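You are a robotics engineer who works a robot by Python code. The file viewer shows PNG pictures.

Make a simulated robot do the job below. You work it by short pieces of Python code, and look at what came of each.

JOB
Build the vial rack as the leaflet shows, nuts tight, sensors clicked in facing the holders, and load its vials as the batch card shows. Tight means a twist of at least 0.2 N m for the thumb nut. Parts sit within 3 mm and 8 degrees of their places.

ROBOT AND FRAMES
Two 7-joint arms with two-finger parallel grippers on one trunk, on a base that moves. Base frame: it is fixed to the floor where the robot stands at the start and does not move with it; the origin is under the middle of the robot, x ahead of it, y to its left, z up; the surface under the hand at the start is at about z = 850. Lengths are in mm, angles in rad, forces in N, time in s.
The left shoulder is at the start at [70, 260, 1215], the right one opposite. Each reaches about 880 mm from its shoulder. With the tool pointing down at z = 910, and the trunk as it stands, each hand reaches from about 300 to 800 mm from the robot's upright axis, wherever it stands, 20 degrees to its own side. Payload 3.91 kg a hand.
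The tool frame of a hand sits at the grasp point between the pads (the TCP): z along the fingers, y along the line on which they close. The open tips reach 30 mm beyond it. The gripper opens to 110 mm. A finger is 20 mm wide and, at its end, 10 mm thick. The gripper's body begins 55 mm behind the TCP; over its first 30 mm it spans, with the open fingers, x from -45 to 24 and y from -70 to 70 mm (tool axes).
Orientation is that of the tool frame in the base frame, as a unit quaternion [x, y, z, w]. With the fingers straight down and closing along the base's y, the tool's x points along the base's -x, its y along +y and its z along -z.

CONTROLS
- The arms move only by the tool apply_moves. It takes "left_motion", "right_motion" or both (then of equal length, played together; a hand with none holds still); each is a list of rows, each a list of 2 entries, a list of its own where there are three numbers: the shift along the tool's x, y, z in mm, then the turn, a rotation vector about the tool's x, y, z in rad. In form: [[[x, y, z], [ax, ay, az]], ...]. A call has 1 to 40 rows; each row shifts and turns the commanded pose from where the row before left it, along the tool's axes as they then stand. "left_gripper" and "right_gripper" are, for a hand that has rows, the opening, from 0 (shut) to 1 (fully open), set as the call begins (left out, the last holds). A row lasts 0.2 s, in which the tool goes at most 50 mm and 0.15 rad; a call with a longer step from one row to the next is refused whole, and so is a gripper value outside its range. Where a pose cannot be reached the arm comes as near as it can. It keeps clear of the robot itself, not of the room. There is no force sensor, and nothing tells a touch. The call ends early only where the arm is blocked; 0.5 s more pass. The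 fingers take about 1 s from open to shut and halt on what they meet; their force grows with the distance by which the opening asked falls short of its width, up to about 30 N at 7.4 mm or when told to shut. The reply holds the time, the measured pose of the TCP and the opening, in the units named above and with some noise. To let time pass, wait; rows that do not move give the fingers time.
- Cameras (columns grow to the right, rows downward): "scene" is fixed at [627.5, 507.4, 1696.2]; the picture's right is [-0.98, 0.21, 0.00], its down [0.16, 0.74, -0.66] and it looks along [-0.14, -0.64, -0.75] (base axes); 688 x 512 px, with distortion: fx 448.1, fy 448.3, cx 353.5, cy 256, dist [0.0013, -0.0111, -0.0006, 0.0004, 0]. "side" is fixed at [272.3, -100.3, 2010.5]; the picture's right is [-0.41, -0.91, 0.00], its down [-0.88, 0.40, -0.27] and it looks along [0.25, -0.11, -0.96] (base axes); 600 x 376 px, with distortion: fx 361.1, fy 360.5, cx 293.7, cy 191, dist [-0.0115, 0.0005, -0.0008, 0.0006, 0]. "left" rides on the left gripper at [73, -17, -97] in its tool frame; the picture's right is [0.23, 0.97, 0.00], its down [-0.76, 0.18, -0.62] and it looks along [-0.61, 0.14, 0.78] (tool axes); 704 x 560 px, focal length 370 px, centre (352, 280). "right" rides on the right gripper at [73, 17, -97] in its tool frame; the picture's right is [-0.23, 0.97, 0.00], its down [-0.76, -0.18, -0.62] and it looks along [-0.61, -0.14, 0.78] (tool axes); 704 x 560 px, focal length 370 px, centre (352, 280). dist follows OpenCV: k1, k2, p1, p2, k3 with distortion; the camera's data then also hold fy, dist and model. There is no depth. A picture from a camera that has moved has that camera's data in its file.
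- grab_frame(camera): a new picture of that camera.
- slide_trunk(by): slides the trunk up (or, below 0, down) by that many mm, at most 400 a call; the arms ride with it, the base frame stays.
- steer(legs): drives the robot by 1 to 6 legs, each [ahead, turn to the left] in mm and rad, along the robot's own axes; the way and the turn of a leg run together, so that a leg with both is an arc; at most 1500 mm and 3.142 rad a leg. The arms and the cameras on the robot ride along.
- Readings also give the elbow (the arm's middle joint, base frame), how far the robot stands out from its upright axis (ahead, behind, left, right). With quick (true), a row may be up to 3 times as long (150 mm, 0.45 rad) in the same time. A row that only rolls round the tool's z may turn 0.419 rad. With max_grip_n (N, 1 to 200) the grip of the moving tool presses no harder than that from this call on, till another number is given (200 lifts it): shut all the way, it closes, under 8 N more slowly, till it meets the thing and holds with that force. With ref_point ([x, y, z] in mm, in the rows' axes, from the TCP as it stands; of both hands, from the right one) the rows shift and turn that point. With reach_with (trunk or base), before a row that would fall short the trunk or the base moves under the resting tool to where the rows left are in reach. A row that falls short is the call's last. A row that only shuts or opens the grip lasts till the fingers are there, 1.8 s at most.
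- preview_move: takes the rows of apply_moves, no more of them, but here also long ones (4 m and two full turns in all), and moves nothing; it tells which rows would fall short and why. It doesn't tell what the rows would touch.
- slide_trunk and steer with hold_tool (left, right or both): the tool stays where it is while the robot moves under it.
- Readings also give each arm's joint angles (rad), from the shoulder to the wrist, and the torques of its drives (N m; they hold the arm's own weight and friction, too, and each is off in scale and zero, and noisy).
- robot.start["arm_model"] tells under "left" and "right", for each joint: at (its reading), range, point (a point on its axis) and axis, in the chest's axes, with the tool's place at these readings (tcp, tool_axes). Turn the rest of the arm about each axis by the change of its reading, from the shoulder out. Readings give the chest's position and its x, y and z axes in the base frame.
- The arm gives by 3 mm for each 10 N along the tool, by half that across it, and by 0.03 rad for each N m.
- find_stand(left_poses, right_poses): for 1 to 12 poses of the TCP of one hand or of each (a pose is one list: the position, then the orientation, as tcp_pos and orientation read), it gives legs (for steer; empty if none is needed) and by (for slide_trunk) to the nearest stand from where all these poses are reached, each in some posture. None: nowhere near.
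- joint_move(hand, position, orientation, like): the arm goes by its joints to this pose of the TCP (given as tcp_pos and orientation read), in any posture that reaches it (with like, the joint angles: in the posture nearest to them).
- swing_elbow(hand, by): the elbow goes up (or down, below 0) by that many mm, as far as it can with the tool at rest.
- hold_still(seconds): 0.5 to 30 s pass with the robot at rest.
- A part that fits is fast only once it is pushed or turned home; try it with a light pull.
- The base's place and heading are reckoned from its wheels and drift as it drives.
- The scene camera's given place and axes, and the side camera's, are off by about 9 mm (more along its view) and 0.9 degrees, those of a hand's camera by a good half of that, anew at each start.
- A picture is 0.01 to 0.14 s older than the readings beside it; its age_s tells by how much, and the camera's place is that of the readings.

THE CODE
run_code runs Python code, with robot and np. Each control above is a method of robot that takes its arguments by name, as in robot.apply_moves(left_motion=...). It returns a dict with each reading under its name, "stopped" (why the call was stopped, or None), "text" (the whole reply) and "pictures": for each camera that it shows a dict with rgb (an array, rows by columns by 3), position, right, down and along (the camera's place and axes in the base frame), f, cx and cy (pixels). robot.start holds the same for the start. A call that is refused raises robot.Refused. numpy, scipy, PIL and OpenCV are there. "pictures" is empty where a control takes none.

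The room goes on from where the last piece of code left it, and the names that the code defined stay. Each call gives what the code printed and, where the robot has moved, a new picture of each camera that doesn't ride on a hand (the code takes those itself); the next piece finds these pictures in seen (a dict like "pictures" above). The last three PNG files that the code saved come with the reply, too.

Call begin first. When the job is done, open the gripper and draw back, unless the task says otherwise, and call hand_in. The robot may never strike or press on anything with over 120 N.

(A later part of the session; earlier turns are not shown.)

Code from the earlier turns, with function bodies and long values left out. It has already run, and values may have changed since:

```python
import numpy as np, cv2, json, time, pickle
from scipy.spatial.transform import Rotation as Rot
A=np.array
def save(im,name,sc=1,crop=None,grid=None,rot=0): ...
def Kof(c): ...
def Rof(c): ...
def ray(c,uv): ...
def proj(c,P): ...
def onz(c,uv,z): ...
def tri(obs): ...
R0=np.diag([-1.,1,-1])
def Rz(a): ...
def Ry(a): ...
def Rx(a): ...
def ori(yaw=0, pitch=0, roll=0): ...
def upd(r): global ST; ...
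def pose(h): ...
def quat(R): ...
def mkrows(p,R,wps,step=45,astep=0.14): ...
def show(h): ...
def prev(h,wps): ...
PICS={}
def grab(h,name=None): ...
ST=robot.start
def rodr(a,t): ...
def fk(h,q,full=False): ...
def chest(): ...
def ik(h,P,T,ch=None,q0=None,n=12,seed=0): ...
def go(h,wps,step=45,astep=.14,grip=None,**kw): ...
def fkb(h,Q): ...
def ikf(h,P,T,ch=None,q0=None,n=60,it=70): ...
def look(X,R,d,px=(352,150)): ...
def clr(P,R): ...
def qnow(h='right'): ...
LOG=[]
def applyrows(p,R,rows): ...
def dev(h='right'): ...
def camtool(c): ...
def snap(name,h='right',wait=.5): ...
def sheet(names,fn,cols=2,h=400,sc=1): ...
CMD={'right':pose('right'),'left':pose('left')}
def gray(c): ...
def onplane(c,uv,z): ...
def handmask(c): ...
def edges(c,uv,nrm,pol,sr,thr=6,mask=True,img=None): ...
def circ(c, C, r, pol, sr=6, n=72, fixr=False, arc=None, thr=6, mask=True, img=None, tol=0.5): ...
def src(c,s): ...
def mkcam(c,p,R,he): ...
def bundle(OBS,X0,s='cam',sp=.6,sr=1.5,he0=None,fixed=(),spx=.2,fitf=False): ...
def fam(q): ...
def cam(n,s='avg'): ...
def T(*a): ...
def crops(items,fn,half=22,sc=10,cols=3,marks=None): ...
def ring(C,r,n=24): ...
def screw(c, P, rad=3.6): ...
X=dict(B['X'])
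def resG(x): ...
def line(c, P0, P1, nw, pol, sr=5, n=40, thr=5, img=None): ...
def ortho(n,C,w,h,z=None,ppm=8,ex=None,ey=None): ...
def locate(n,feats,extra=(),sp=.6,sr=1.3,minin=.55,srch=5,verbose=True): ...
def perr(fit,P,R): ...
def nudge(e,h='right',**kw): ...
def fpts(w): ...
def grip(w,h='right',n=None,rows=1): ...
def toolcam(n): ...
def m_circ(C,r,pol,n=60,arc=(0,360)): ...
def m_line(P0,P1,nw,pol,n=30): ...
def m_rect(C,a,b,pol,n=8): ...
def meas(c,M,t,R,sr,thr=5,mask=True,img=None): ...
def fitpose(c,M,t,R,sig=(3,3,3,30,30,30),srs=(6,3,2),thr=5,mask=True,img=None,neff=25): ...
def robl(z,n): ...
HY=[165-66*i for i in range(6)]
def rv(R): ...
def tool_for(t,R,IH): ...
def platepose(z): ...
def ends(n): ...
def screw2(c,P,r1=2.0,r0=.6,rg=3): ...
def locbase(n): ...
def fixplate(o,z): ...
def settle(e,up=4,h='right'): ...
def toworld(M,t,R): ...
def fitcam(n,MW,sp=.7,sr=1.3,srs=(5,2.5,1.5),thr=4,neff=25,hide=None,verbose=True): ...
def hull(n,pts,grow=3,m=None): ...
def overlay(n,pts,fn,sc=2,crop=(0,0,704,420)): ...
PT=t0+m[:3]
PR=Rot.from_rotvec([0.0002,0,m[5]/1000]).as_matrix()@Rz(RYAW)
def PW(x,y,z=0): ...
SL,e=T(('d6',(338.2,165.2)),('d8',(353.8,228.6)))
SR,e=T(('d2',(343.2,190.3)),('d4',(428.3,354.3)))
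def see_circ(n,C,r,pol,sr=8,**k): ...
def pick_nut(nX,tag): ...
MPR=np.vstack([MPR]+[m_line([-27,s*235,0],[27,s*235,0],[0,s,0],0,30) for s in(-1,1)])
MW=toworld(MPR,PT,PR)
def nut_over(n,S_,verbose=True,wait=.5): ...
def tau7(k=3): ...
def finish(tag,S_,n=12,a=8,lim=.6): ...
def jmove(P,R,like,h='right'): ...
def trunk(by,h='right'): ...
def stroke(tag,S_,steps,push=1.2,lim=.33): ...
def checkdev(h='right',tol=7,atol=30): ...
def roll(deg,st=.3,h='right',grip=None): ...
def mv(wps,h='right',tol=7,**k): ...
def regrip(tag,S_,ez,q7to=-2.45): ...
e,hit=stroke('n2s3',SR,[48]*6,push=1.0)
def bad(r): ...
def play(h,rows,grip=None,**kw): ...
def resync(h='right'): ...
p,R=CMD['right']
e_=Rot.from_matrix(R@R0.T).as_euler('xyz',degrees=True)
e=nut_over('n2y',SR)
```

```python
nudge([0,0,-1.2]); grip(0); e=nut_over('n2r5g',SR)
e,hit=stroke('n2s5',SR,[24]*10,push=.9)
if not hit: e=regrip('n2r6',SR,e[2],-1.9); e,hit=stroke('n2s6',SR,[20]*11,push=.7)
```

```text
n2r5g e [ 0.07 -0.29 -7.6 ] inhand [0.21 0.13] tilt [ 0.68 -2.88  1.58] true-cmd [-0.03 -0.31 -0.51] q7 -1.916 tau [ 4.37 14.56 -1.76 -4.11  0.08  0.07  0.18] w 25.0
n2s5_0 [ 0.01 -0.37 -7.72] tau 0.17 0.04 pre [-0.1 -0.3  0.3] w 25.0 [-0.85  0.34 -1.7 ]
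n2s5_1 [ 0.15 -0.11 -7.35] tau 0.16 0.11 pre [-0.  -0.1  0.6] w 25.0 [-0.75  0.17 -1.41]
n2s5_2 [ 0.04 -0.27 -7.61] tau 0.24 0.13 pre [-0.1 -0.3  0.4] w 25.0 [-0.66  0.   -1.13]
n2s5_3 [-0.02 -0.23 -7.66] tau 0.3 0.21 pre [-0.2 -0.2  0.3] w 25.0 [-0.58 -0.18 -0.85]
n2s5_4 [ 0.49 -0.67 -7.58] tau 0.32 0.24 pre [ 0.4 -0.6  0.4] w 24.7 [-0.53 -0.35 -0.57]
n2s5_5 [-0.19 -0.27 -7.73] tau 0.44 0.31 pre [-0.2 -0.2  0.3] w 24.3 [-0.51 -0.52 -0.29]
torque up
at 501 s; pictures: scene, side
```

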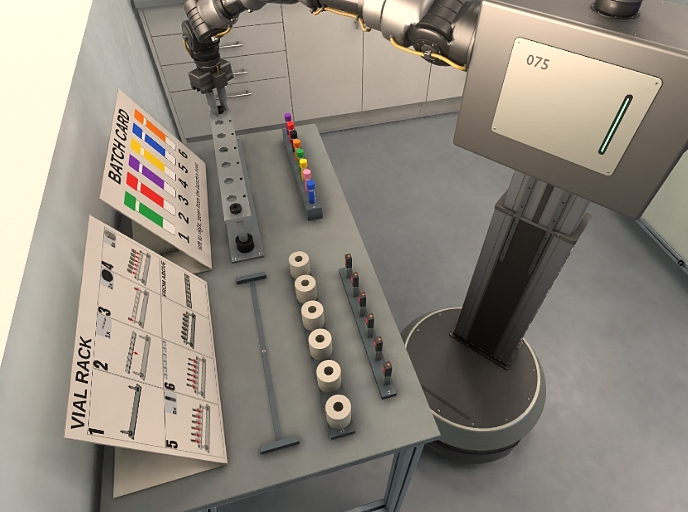

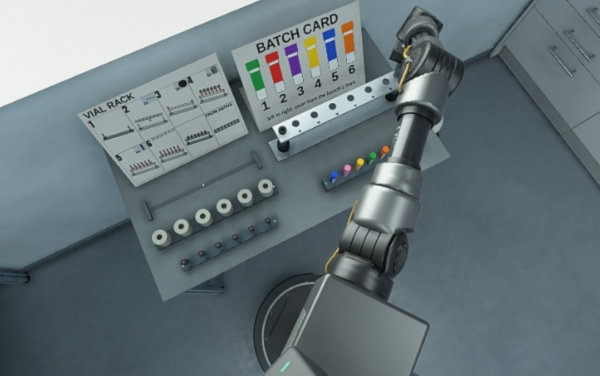

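```python
e,names=finish('n2f',SR,n=10,a=8,lim=.66)
crops([(n,(352,240)) for n in ['n2s5_4','n2s5_5']+names[-10:]],'r1.png',half=45,sc=4,cols=4)
```

```text
n2f0 tau 0.49 0.36 e [-0.19 -0.38 -7.85] lag 3.9 w 24.3 q7 -0.19
n2f1 tau 0.51 0.34 e [ 0.   -0.55 -7.65] lag 4.9 w 24.3 q7 -0.086
n2f2 tau 0.54 0.37 e [ 0.09 -0.61 -7.75] lag 7.0 w 24.3 q7 0.024
n2f3 tau 0.55 0.41 e [-0.   -0.65 -7.77] lag 0.7 w 24.4 q7 0.147
n2f4 tau 0.57 0.34 e [-0.16 -0.77 -7.69] lag 4.8 w 24.4 q7 0.248
n2f5 tau 0.44 0.33 e [-0.03 -0.23 -7.67] lag 5.8 w 25.0 q7 0.368
n2f6 tau 0.42 0.29 e [ 0.1   0.08 -8.04] lag -0.2 w 24.9 q7 0.485
n2f7 tau 0.28 0.26 e [ 0.14 -0.14 -8.05] lag -1.6 w 24.6 q7 0.606
n2f8 tau 0.53 0.41 e [ 0.05 -0.3  -8.15] lag 7.1 w 24.4 q7 0.717
n2f9 tau 0.49 0.35 e [-0.14 -0.53 -8.01] lag 5.2 w 24.7 q7 0.859
at 512 s; pictures: scene, side, r1.png
```

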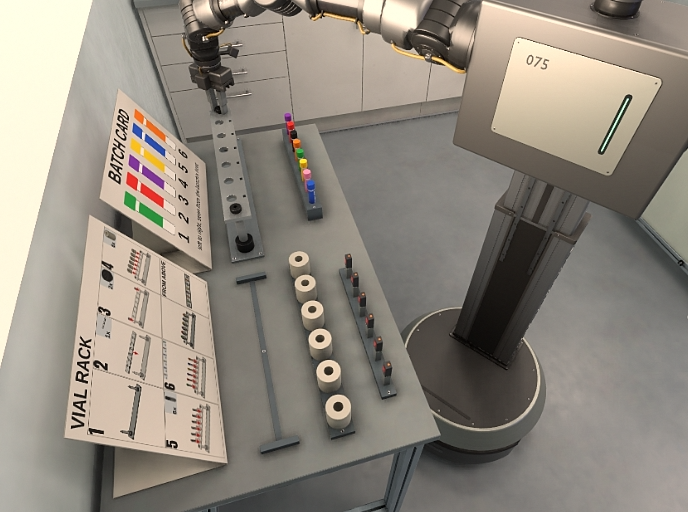

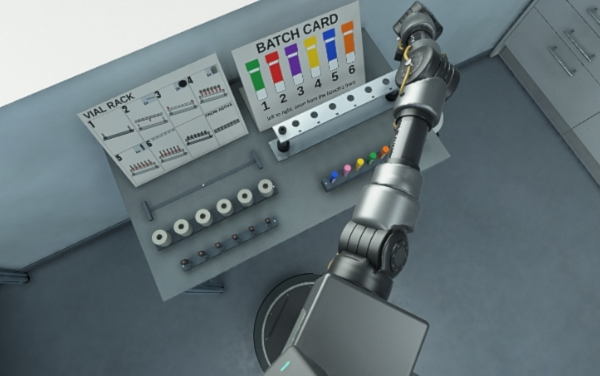

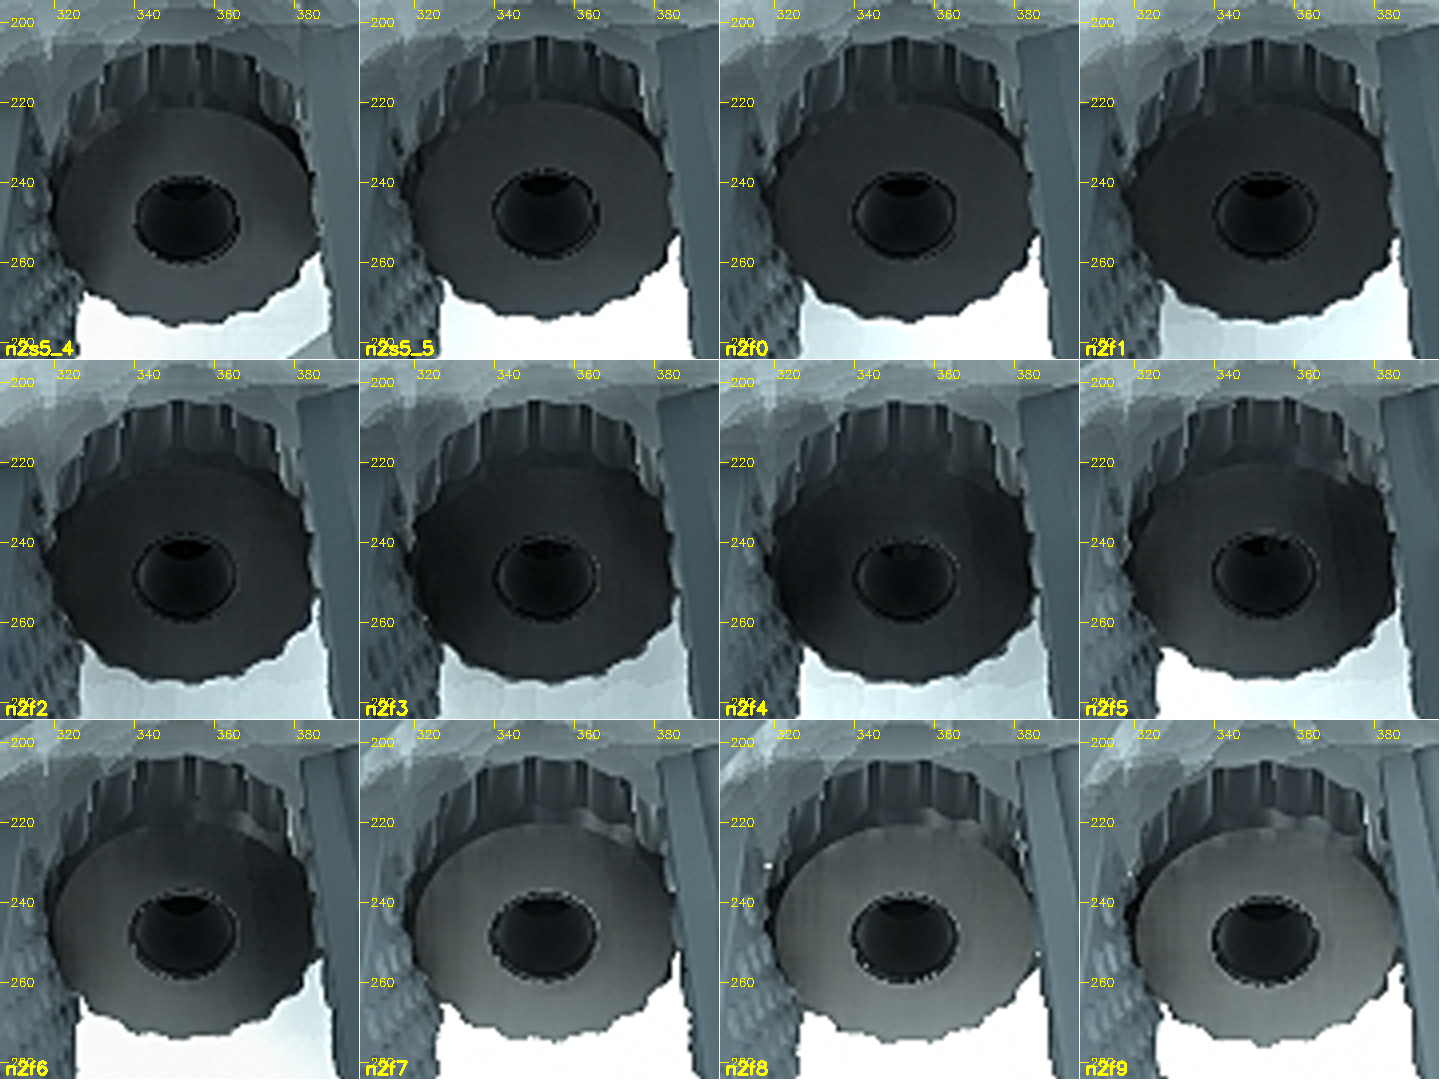

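```python
grip(50); p,R=CMD['right']; mv([(p+[0,0,35],R)],step=12); show('right')
trunk(50); show('right')
jmove([690,-620,1110],ori(92.5),[1.4,1.6,-1.9,1.2,-1.2,.3,.2])
for i,y in enumerate((-680,-560,-430,-300)):
    P=PW(0,y-PT[1]); mv([([P[0],P[1],1050],ori(92.5))],check=True); snap('e%d'%i); print(dev(),qnow())
    t,R,inf=fitpose(cam('e%d'%i),MPR,PT,PR,sig=(1,1,1,3,3,3),srs=(4,2,1.5),thr=4); print(inf)
sheet(['e%d'%i for i in range(4)],'r1.png')
```

```text
right t 514.1 [ 746.5 -711.  1047.9] yaw/pitch/roll [49.29  0.1  -0.05] w 49.6 q [-0.49  1.68 -0.41  0.62 -1.02  0.76  0.68]
trunk [63.9, -120.5, 1393.9] [-1.22 -0.36  1.1   0.84 -1.82 -3.73]
right t 515.9 [ 745.9 -710.2 1096.6] yaw/pitch/roll [49.29  0.1  -0.05] w 49.6 q [-0.55  1.68 -0.34  0.6  -1.05  0.76  0.65]
target posture (array([ 0.3 ,  1.97, -1.2 ,  1.48, -0.72,  0.45,  0.46]), np.float64(0.59), np.float64(0.0))
path box [ 690.01 -710.95 1095.21] [ 759.22 -620.   1113.15] max tilt 3.0
right t 518.8 [ 691.  -619.1 1110.3] yaw/pitch/roll [92.27  0.    0.16] w 49.6 q [ 0.32  1.96 -1.21  1.48 -0.73  0.44  0.45]
[ 1.    0.9   0.3  -0.06  2.83 -4.03]
[ 0.55 -1.41 -0.4   2.83  0.06 -1.21] [-0.34  1.67 -0.59  0.83 -0.83  0.65  0.15]
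{'n': 280, 'inl': 280, 'rms': 0.21, 'x': array([-0.61, -0.37,  0.11, -0.97, -0.26,  0.07])}
[-0.35  0.33  0.5   1.44 -1.38 -1.21] [ 0.08  1.75 -0.81  1.35 -0.88  0.32  0.45]
{'n': 364, 'inl': 358, 'rms': 0.22, 'x': array([-0.49,  0.86,  0.58, -1.  ,  0.12,  0.26])}
[-0.48 -0.93 -0.3   1.38  1.44 -1.21] [ 0.16  1.57 -0.46  1.59 -1.26 -0.01  0.66]
{'n': 361, 'inl': 351, 'rms': 0.22, 'x': array([-0.18, -0.84,  0.44, -0.92,  0.44, -0.74])}
[-0.21  1.42  0.    0.    0.   -1.21] [ 1.03  1.33 -1.17  1.71 -1.47 -0.14  0.99]
{'n': 171, 'inl': 163, 'rms': 0.27, 'x': array([ 0.24,  0.21,  0.08, -1.33,  0.09, -0.91])}
at 527 s; pictures: scene, side, r1.png
```

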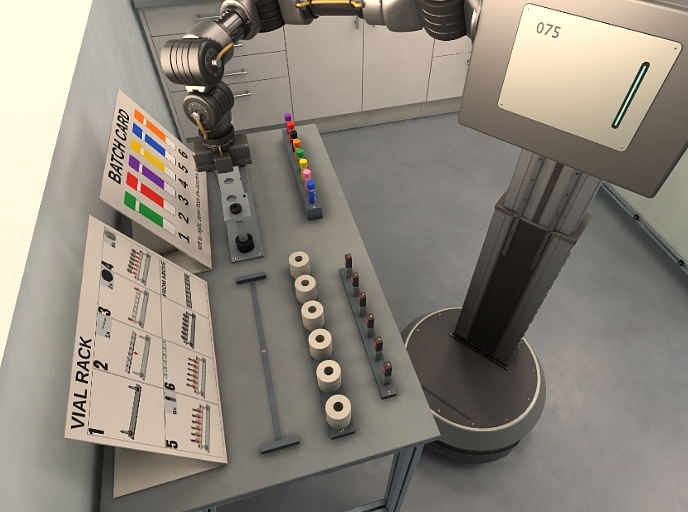

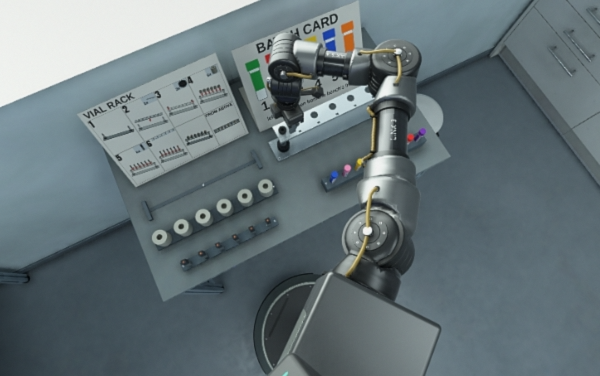

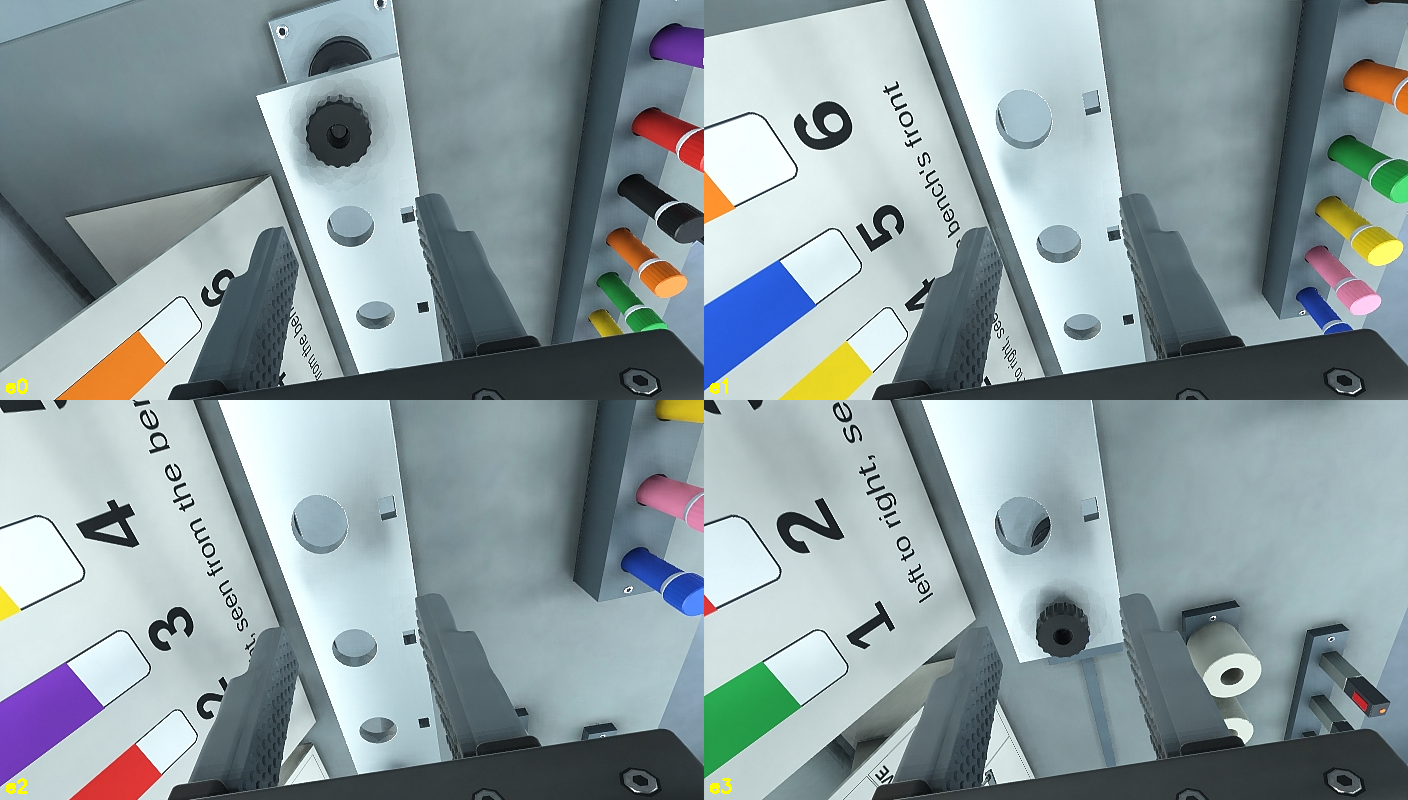

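```python
RH=ori(92.5)
def pick_holder(k,via=None):
    C=X[k]; wp=(via or [])+[([C[0],C[1],1000],RH),([C[0],C[1],955],RH)]
    mv(wp,check=True,grip=68/110); snap(k+'a'); W,t,r,q=see_circ(k+'a',C,9,1); print(k,'hover',t,r,q,dev(),qnow())
    nudge(np.r_[(RH@t)[:2],-50],step=15); snap(k+'b'); W,t,r,q=see_circ(k+'b',C,9,1); print('down',t,r,q,dev())
    if np.hypot(*t[:2])>.8:
        nudge(np.r_[(RH@t)[:2]*.85,0]); snap(k+'b'); W,t,r,q=see_circ(k+'b',C,9,1); print('down',t,r,q,dev())
    w=grip(0); snap(k+'c'); W,t,r,q=see_circ(k+'c',C,9,1); print('w',w,t,r,dev(),PICS[k+'c']['tau'])
    return t
t=pick_holder('H6',via=[([690,-200,1045],RH)])
nudge([0,0,8],step=2); snap('H6d'); print(dev(),PICS['H6d']['tau'],circ(toolcam('H6d'),t,9,1))
nudge([0,0,22],step=5); snap('H6e'); print(dev(),PICS['H6e']['tau'],circ(toolcam('H6e'),t,9,1))
sheet(['H6a','H6b','H6c','H6e'],'r1.png')
```

```text
H6 hover [-0.6   1.26 44.42] 9.11087838955775 1.0 [ 0.45 -0.23  0.6   1.38  1.44 -1.21] [ 1.22  1.01 -1.76  1.96 -1.18 -0.35  1.54]
down [ 1.36 -0.39 -7.15] 9.081867174410972 1.0 [ 0.24  0.72 -0.8   0.    0.   -1.21]
down [-0.09 -0.57 -6.91] 9.117808106116994 1.0 [-0.24  0.86 -1.    0.    0.   -1.21]
w 45.8 [-0.07 -0.02 -7.02] 9.128092290310365 [-0.04  0.86 -1.1  -0.06  2.83 -1.21] [16.56  4.84  5.75  2.53  0.18 -0.22  0.09]
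[-1.44  0.66 -0.2  -0.06  2.83 -1.21] [16.83  4.19  5.73  2.71  0.16 -0.21  0.13] (array([-0.06, -0.03, -7.02]), np.float64(9.1240841809227), np.float64(1.0), np.float64(0.1444946276194885), array([353.47, 292.78]))
[-0.24  1.56  0.3  -0.06  2.83 -1.21] [16.36  3.67  5.93  2.46  0.15 -0.23  0.13] (array([-0.06, -0.04, -7.02]), np.float64(9.121060495553463), np.float64(1.0), np.float64(0.1599772409285691), array([353.44, 292.79]))
at 538 s; pictures: scene, side, r1.png
```

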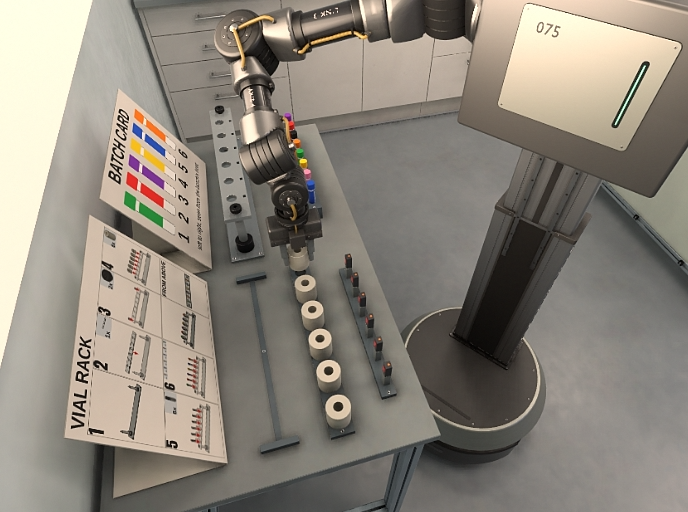

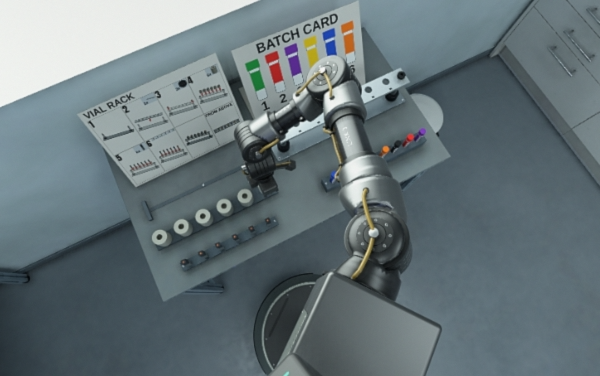

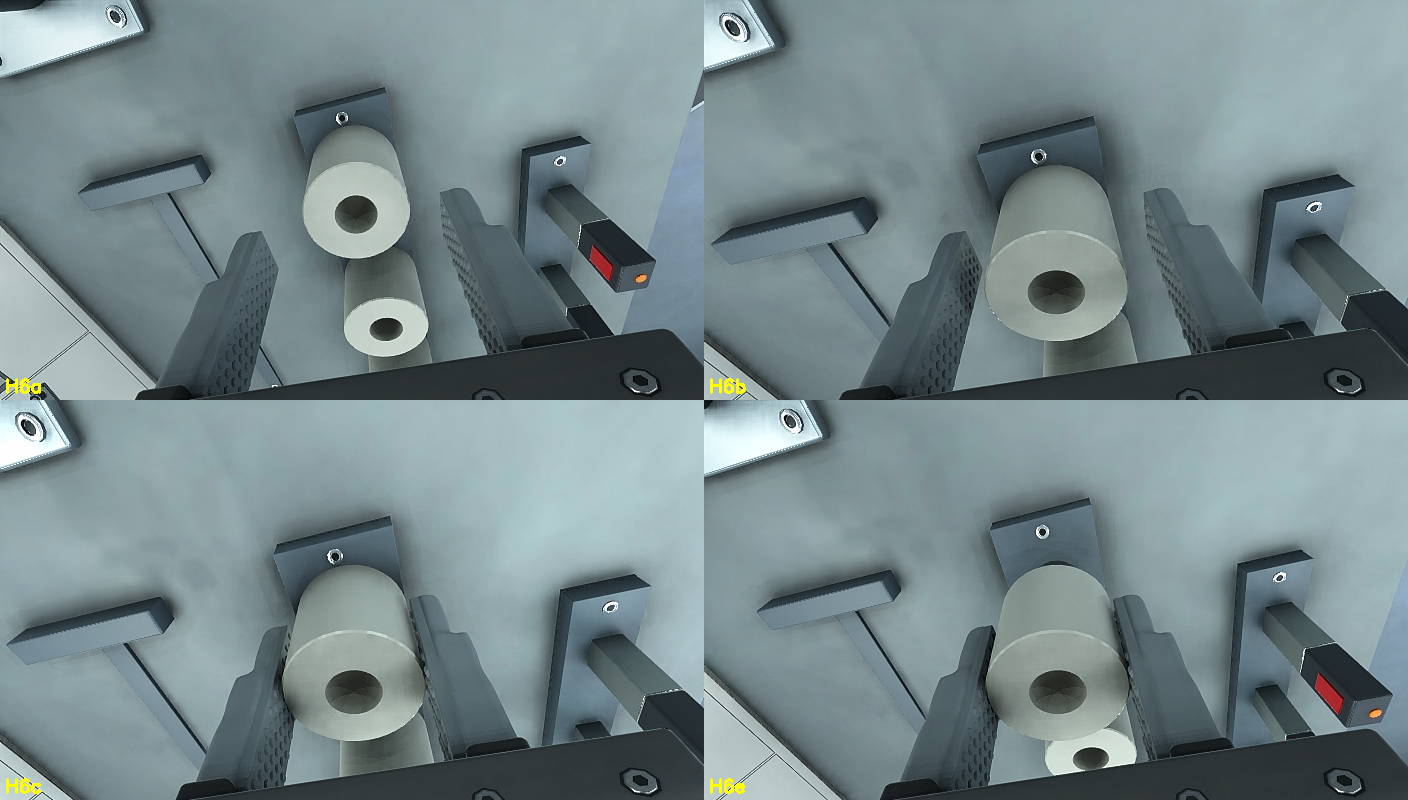

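```python
HH=t.copy()
CPL=A([73.,-17,-97]); CRL=Rof(dict(right=[0.2272,0.9738,0],down=[-0.7615,0.1777,-0.6233],along=[-0.607,0.1416,0.782]))
TG=A([560,120,1040.])
show('left')
for az in(-30,-50):
  for rollz in(0,90,180,270):
    vd=Rz(az)@A([1,0,0.])
    v=CRL@A([0,(150-280)/369.5,1]); v/=np.linalg.norm(v)
    Rb=Rot.align_vectors([vd,[0,0,-1]],[v,[1,0,0]],weights=[1e6,1])[0].as_matrix(); R=Rot.from_rotvec(vd*np.radians(rollz)).as_matrix()@Rb
    P=TG-R@(CPL+v*260); o=ikf('left',P,R,n=30)
    print(az,rollz,P,[(x[0],x[1]) for x in o[:2]])
```

```text
left t 538.0 [ 232.9  351.5 1435.4] yaw/pitch/roll [109.38   0.35   0.11] w 109.9 q [ 2.68  0.53 -2.17  1.94 -1.31  0.87 -2.25]
-30 0 [ 440.15  199.94 1077.81] [(array([ 0.58,  0.51, -0.86,  1.85, -0.67, -0.13,  0.84]), np.float64(0.66)), (array([ 0.87,  0.64, -1.37,  1.87, -0.27, -0.07,  0.99]), np.float64(0.64))]
-30 90 [ 416.59  159.14 1049.31] [(array([ 0.56,  0.54, -1.54,  1.95,  0.51, -0.28, -1.01]), np.float64(0.56)), (array([ 0.03,  0.28, -0.64,  1.96, -0.25, -0.25, -1.28]), np.float64(0.55))]
-30 180 [ 430.84  183.82 1002.19] [(array([ 0.53,  0.41, -1.55,  1.35,  0.64,  0.6 , -2.27]), np.float64(0.73)), (array([ 0.14, -0.06,  0.03,  1.21, -1.22,  0.35,  2.92]), np.float64(0.08))]
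-30 270 [ 454.4   224.62 1030.69] [(array([ 0.65,  0.42, -1.02,  1.26, -0.57,  0.74,  2.07]), np.float64(0.82))]
-50 0 [ 474.72  236.11 1077.81] [(array([ 1.16,  0.52, -1.61,  1.46, -0.33,  0.53,  0.97]), np.float64(0.92))]
-50 90 [ 438.63  205.83 1049.31] [(array([ 0.35,  0.42, -0.68,  1.71, -0.58,  0.11, -1.04]), np.float64(0.81)), (array([ 0.86,  0.62, -1.67,  1.72,  0.26,  0.15, -0.66]), np.float64(0.79))]
-50 180 [ 460.46  224.15 1002.19] [(array([ 0.65,  0.33, -1.35,  1.  ,  0.17,  1.08, -2.24]), np.float64(0.73)), (array([ 0.71,  0.12, -0.78,  0.49, -1.28,  1.07,  2.84]), np.float64(0.16))]
-50 270 [ 496.55  254.43 1030.69] [(array([ 1.02,  0.13, -1.66,  0.51, -0.21,  1.5 ,  2.37]), np.float64(0.47)), (array([ 0.92, -0.17,  1.62,  0.16, -0.56, -1.91, -0.08]), np.float64(0.1))]
at 538 s; pictures: none, as the robot has not moved
```

```python
TG=A([540,90,1110.]); vd=Rz(-50)@A([1,0,0.])
RL=Rot.align_vectors([vd,[0,0,-1]],[v,[1,0,0]],weights=[1e6,1])[0].as_matrix(); PL=TG-RL@(CPL+v*270); PLpark=PL-vd*130+[0,0,30]; print(PL,PLpark)
jmove(PLpark,RL,[1.16,.52,-1.61,1.46,-.33,.53,.97],'left')
mv([([X['H6'][0],X['H6'][1],1030],RH),([TG[0]+30,TG[1]-30,1100],RH),([TG[0],TG[1],TG[2]+50],RH)],check=True); show('right')
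mv([(PL,RL)],'left',check=True); c=snap('L0','left'); save(c['rgb'],'r1.png',3,(170,0,540,330),rot=2)
```

```text
[ 448.29  213.77 1147.81] [ 364.73  313.36 1177.81]
target posture (array([ 1.27,  0.9 , -1.51,  1.78, -0.46,  0.62,  1.04]), np.float64(0.73), np.float64(0.0))
path box [ 231.96  290.49 1177.78] [ 366.06  351.28 1435.84] max tilt 71.0
left t 543.4 [ 364.9  315.  1178.1] yaw/pitch/roll [-50.31  71.51  -4.18] w 109.9 q [ 1.23  0.9  -1.46  1.78 -0.5   0.62  1.02]
[ 0.17  1.64  0.29 -1.04 -3.32  0.18]
right t 546.2 [ 541.9   89.7 1159.7] yaw/pitch/roll [92.43  0.09  0.24] w 45.8 q [ 1.86  0.33 -1.93  1.84 -1.25  0.2   2.14]
at 548 s; pictures: scene, side, r1.png
```

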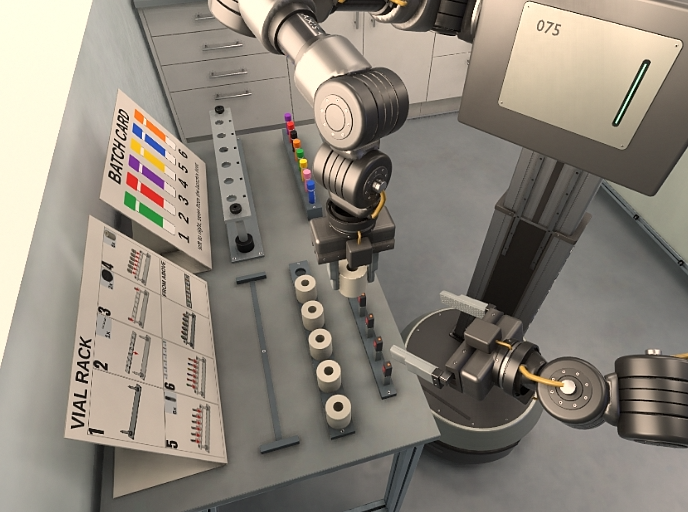

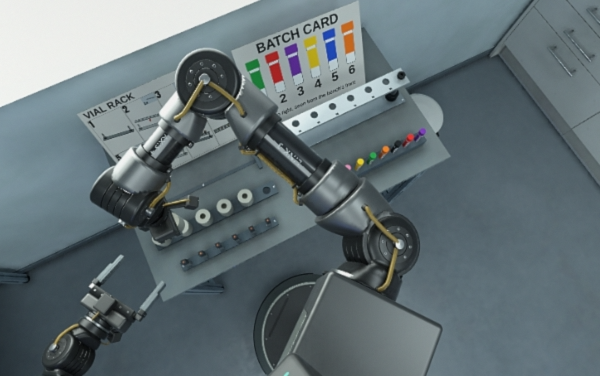

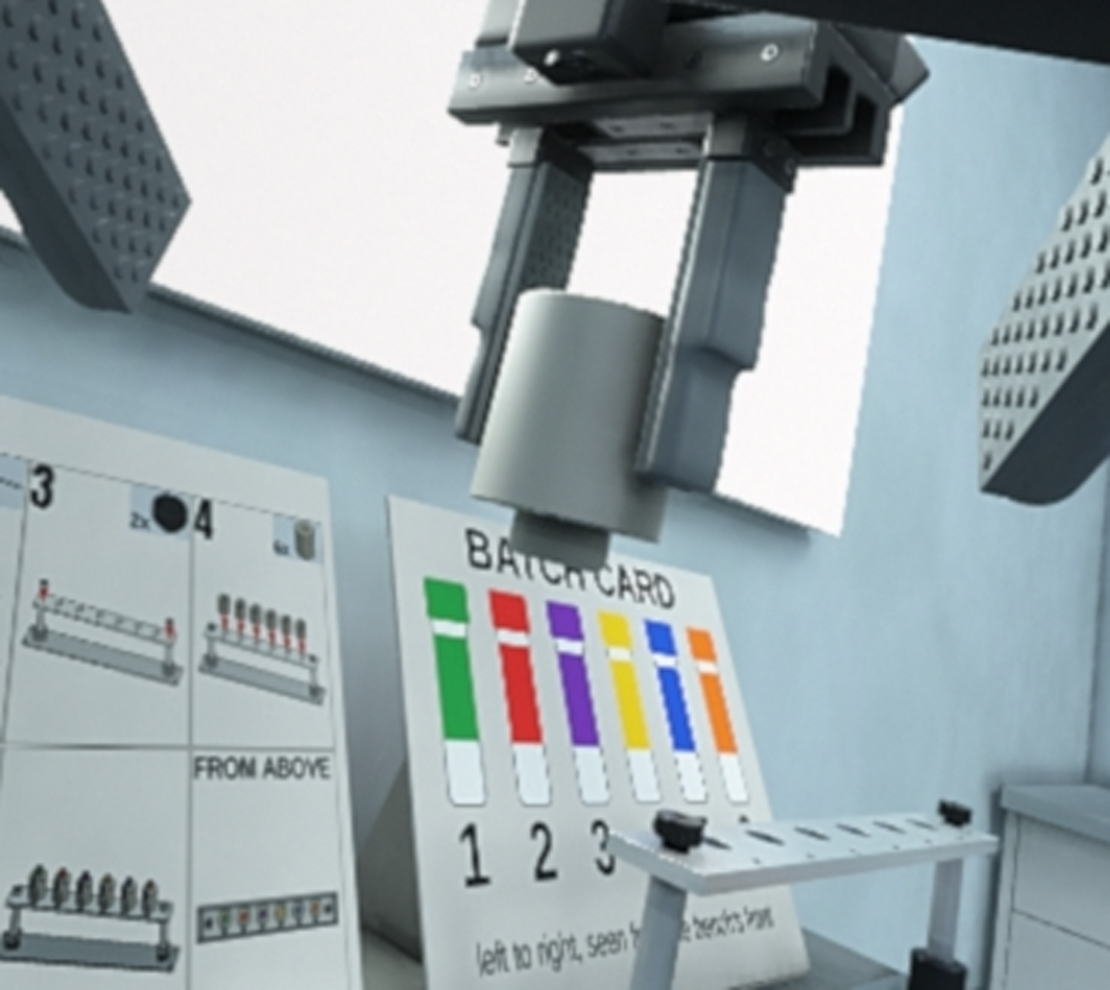

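```python
c=PICS['L0']; p,R=pose('right')
def tp(P): return A(P)@R.T+p
pts=tp(np.vstack([ring(HH+[0,0,50],23),ring(HH,23),ring(HH+[0,0,60],11.7),ring(HH+[0,0,50],11.7)]))
im=cv2.resize(c['rgb'][120:260,290:420],None,fx=7,fy=7,interpolation=cv2.INTER_CUBIC)
for q in proj(c,pts): cv2.circle(im,(int((q[0]-290+.5)*7),int((q[1]-120+.5)*7)),1,(255,0,0),-1)
save(im,'r1.png',rot=2)
mv([(PLpark,RL)],'left')
MH=np.vstack([m_circ([0,0,0],9.1,1),m_circ([0,0,0],22.6,0)])
def holder_err(n,i,verbose=True):
    snap(n); c=cam(n); p,R=c['tool']; o=circ(toolcam(n),HH,9.1,1,5); t=o[0]
    hide=hull(n,np.vstack([ring(t,24),ring(t+[0,0,50],24),ring(t+[0,0,60],12.5)])@R.T+p)
    for j in PLACED: hide=hull(n,np.vstack([ring(PW(7,HY[j],0),24),ring(PW(7,HY[j],51),24)]),m=hide)
    for S_ in(SL,SR): hide=hull(n,np.vstack([ring(S_+[0,0,8],14),ring(S_-[0,0,8],14)]),m=hide)
    p,R=fitcam(n,MW,hide=hide,verbose=False); e=p+R@(t+[0,0,60])-PW(7,HY[i],0)
    if verbose: print(n,'e',e,'inhand',t[:2],round(o[1],2),'tilt',rv(R@RH.T),'true-cmd',p-CMD['right'][0],'tau',PICS[n]['tau'][:4])
    return e
PLACED=[]
Pt=PW(7,HY[0],0)
mv([([600,-40,1100],RH),([700,-220,1075],RH),([Pt[0],Pt[1],1060],RH)],check=True); mv([([Pt[0],Pt[1],1035],RH)],step=10); show('right')
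e=holder_err('k1a',0); overlay('k1a',MW[:,:3],'r2.png')
```

```text
right t 554.2 [ 736.9 -330.6 1035.4] yaw/pitch/roll [92.43  0.    0.16] w 45.8 q [ 1.8   1.35 -2.22  1.69 -1.15  0.    0.96]
k1a e [ 0.65 -0.34  3.52] inhand [-0.11 -0.02] 9.12 tilt [-0.01  2.52 -0.73] true-cmd [ 0.77 -0.45 -0.22] tau [13.34 -5.3   6.84  0.29]
at 555 s; pictures: scene, side, r1.png, r2.png
```

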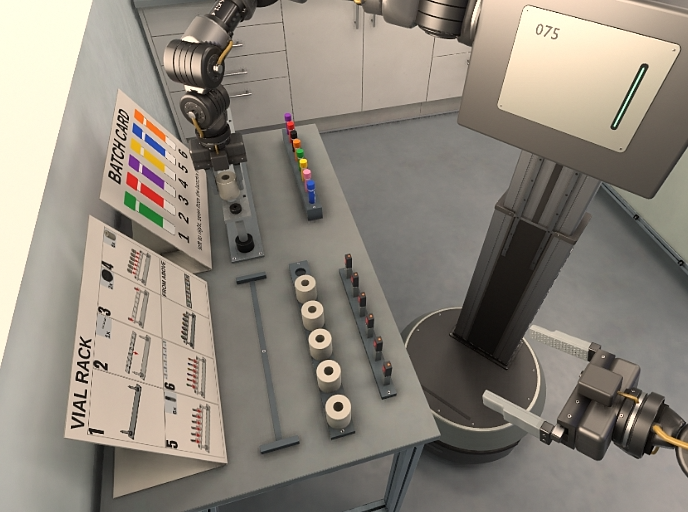

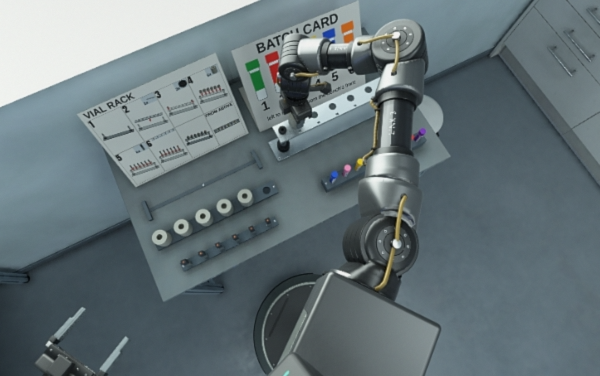

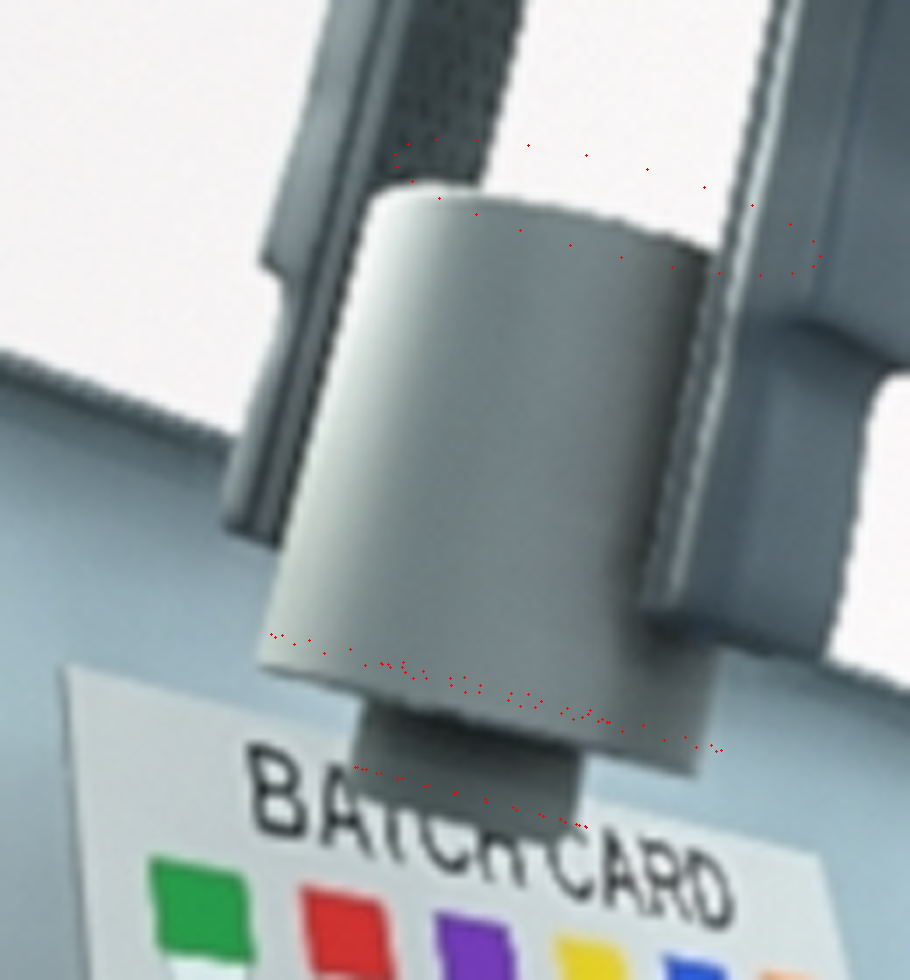

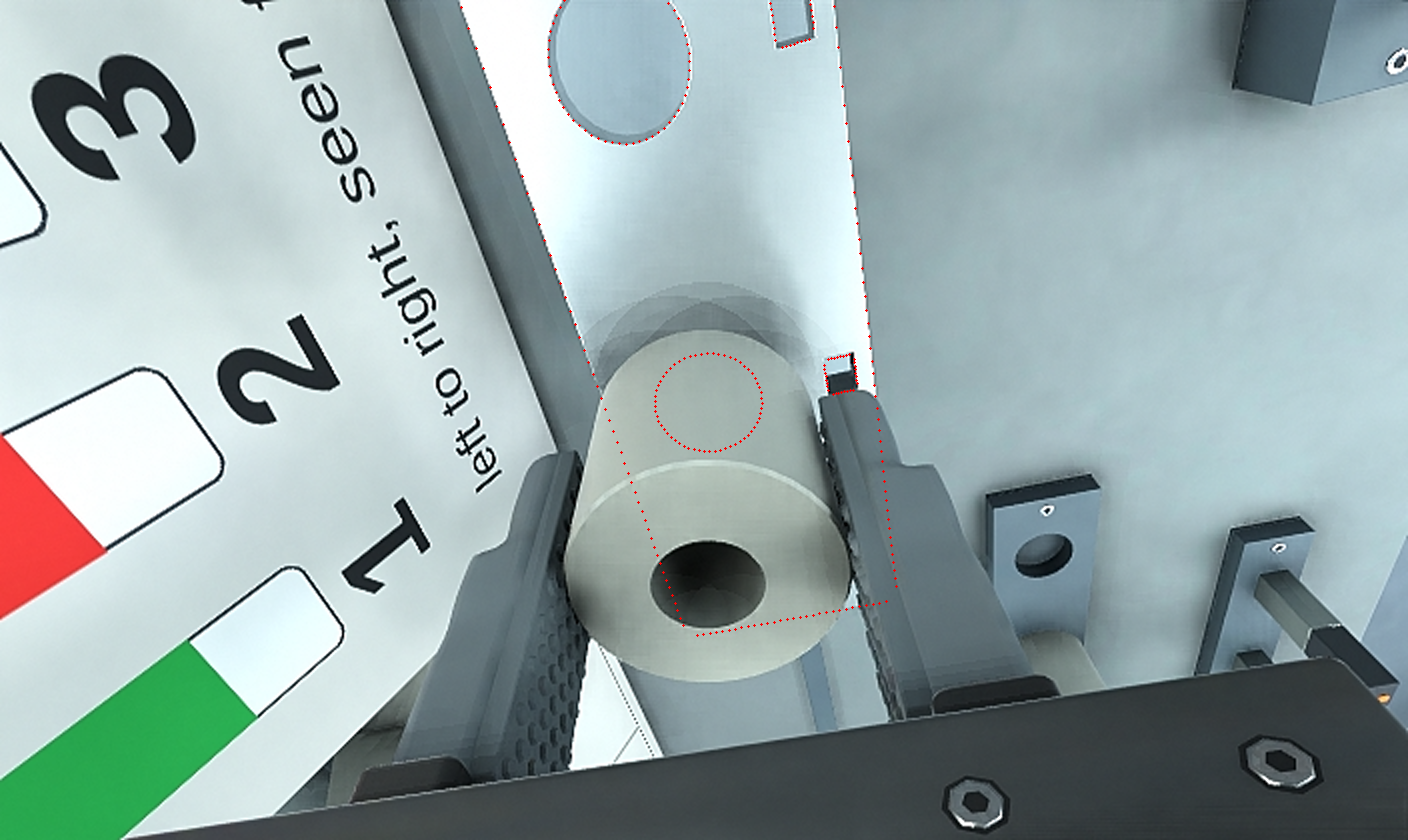

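```python
def align(errf,tag,tol=.4,n=5,zt=None):
    for j in range(n):
        e=errf('%s%d'%(tag,j))
        if np.hypot(*e[:2])<tol and (zt is None or abs(e[2]-zt)<1.2): break
        nudge([-e[0]*.9,-e[1]*.9,0 if zt is None else zt-e[2]],step=10)
    return e
def pre(n): return (PICS[n]['fit'][0]-CMD['right'][0])[2]
def insert_holder(i,tag):
    f=lambda n:holder_err(n,i)
    e=align(f,tag+'b',zt=2); n=[k for k in PICS if k.startswith(tag+'b')][-1]; p0=pre(n)
    for j in range(12):
        st=2 if e[2]>-2.5 or e[2]<-7 else 3
        nudge([0,0,-st],step=1); n='%sc%d'%(tag,j); e=f(n)
        if pre(n)-p0>1.5: break
    return e,pre(n)-p0
e,pl=insert_holder(0,'k1'); print(e,pl)
```

```text
k1b0 e [ 0.64 -0.27  3.6 ] inhand [-0.11 -0.02] 9.12 tilt [-0.06  2.51 -0.87] true-cmd [ 0.75 -0.38 -0.15] tau [13.18 -4.88  6.8   0.1 ]
k1b1 e [-0.04 -0.06  1.9 ] inhand [-0.11 -0.02] 9.12 tilt [ 0.67  1.99 -1.2 ] true-cmd [ 0.62 -0.45 -0.24] tau [13.11 -4.9   6.76  0.18]
k1c0 e [ 0.24 -0.1   0.4 ] inhand [-0.12 -0.02] 9.12 tilt [-0.35  1.35 -1.16] true-cmd [ 0.86 -0.44  0.26] tau [12.95 -5.21  6.81  0.16]
k1c1 e [-0.13  0.17 -1.52] inhand [-0.12 -0.02] 9.12 tilt [-1.01  2.51 -0.79] true-cmd [ 0.55 -0.13  0.34] tau [13.02 -4.91  6.73  0.36]
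k1c2 e [-0.55  0.28 -3.5 ] inhand [-0.12 -0.02] 9.12 tilt [-0.06  1.78 -0.75] true-cmd [ 0.1  -0.07  0.36] tau [13.17 -4.38  6.86  0.28]
k1c3 e [-0.02  0.27 -5.9 ] inhand [-0.12 -0.02] 9.12 tilt [ 0.08  2.21 -1.43] true-cmd [ 0.65 -0.09  0.95] tau [13.15 -4.08  6.81  0.22]
k1c4 e [ -0.22   0.31 -10.02] inhand [-0.12 -0.02] 9.12 tilt [ 0.88  1.88 -0.87] true-cmd [ 0.43 -0.1  -0.17] tau [13.52 -3.86  6.85  0.29]
k1c5 e [  0.07   0.31 -10.87] inhand [-0.12 -0.02] 9.12 tilt [-0.33  0.88 -1.43] true-cmd [ 0.67 -0.03  0.99] tau [12.97 -3.83  6.41  0.33]
k1c6 e [  0.01   0.35 -11.05] inhand [-0.12 -0.03] 9.12 tilt [-0.46  0.23 -2.38] true-cmd [0.57 0.02 2.81] tau [10.97 -4.08  5.14  1.24]
[  0.01   0.35 -11.05] 3.0485885318863666
at 565 s; pictures: scene, side
```

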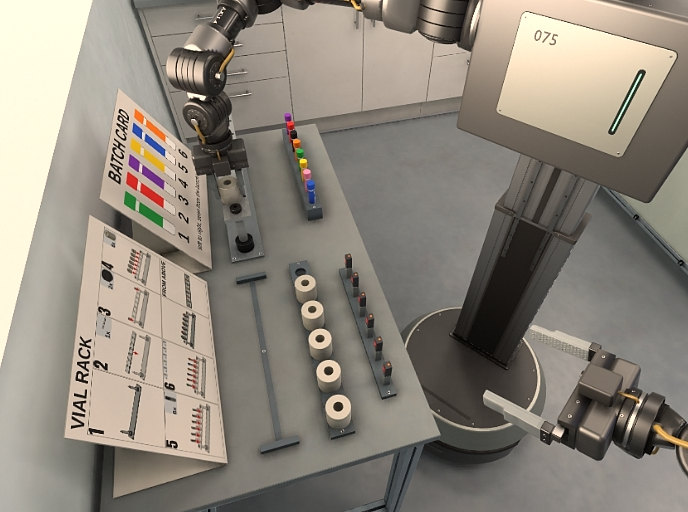

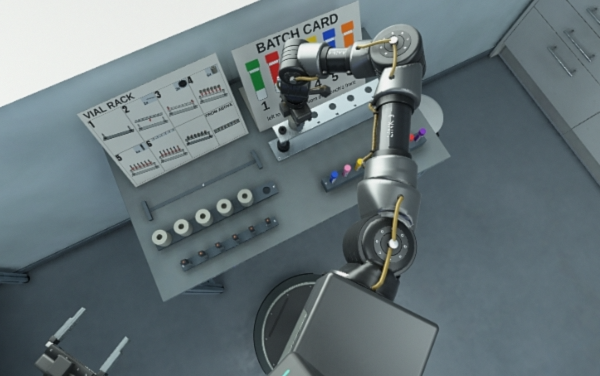

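```python
nudge([0,0,-3],step=1); e=holder_err('k1d',0)
nudge([0,0,8.5],step=1); e=holder_err('k1e',0)
nudge([0,0,-5],step=1); e=holder_err('k1f',0)
c=cam('k1f'); Cc=PW(7,HY[0],0)
overlay('k1f',np.vstack([ring(Cc,23,48),ring(Cc+[0,0,49],23,48)]),'r1.png',5,(250,130,460,350))
```

```text
k1d e [  0.01   0.35 -11.03] inhand [-0.12 -0.03] 9.12 tilt [-0.39  0.63 -2.6 ] true-cmd [0.59 0.01 5.82] tau [ 9.51 -4.12  4.08  0.97]
k1e e [-0.09  0.17 -8.43] inhand [-0.12 -0.02] 9.12 tilt [ 0.36  2.33 -1.36] true-cmd [ 0.58 -0.21 -0.07] tau [13.05 -4.26  6.9   0.27]
k1f e [ -0.03   0.37 -11.06] inhand [-0.12 -0.03] 9.12 tilt [-0.47 -0.03 -0.96] true-cmd [0.52 0.03 2.29] tau [11.17 -3.76  5.3   1.15]
at 570 s; pictures: scene, side, r1.png
```

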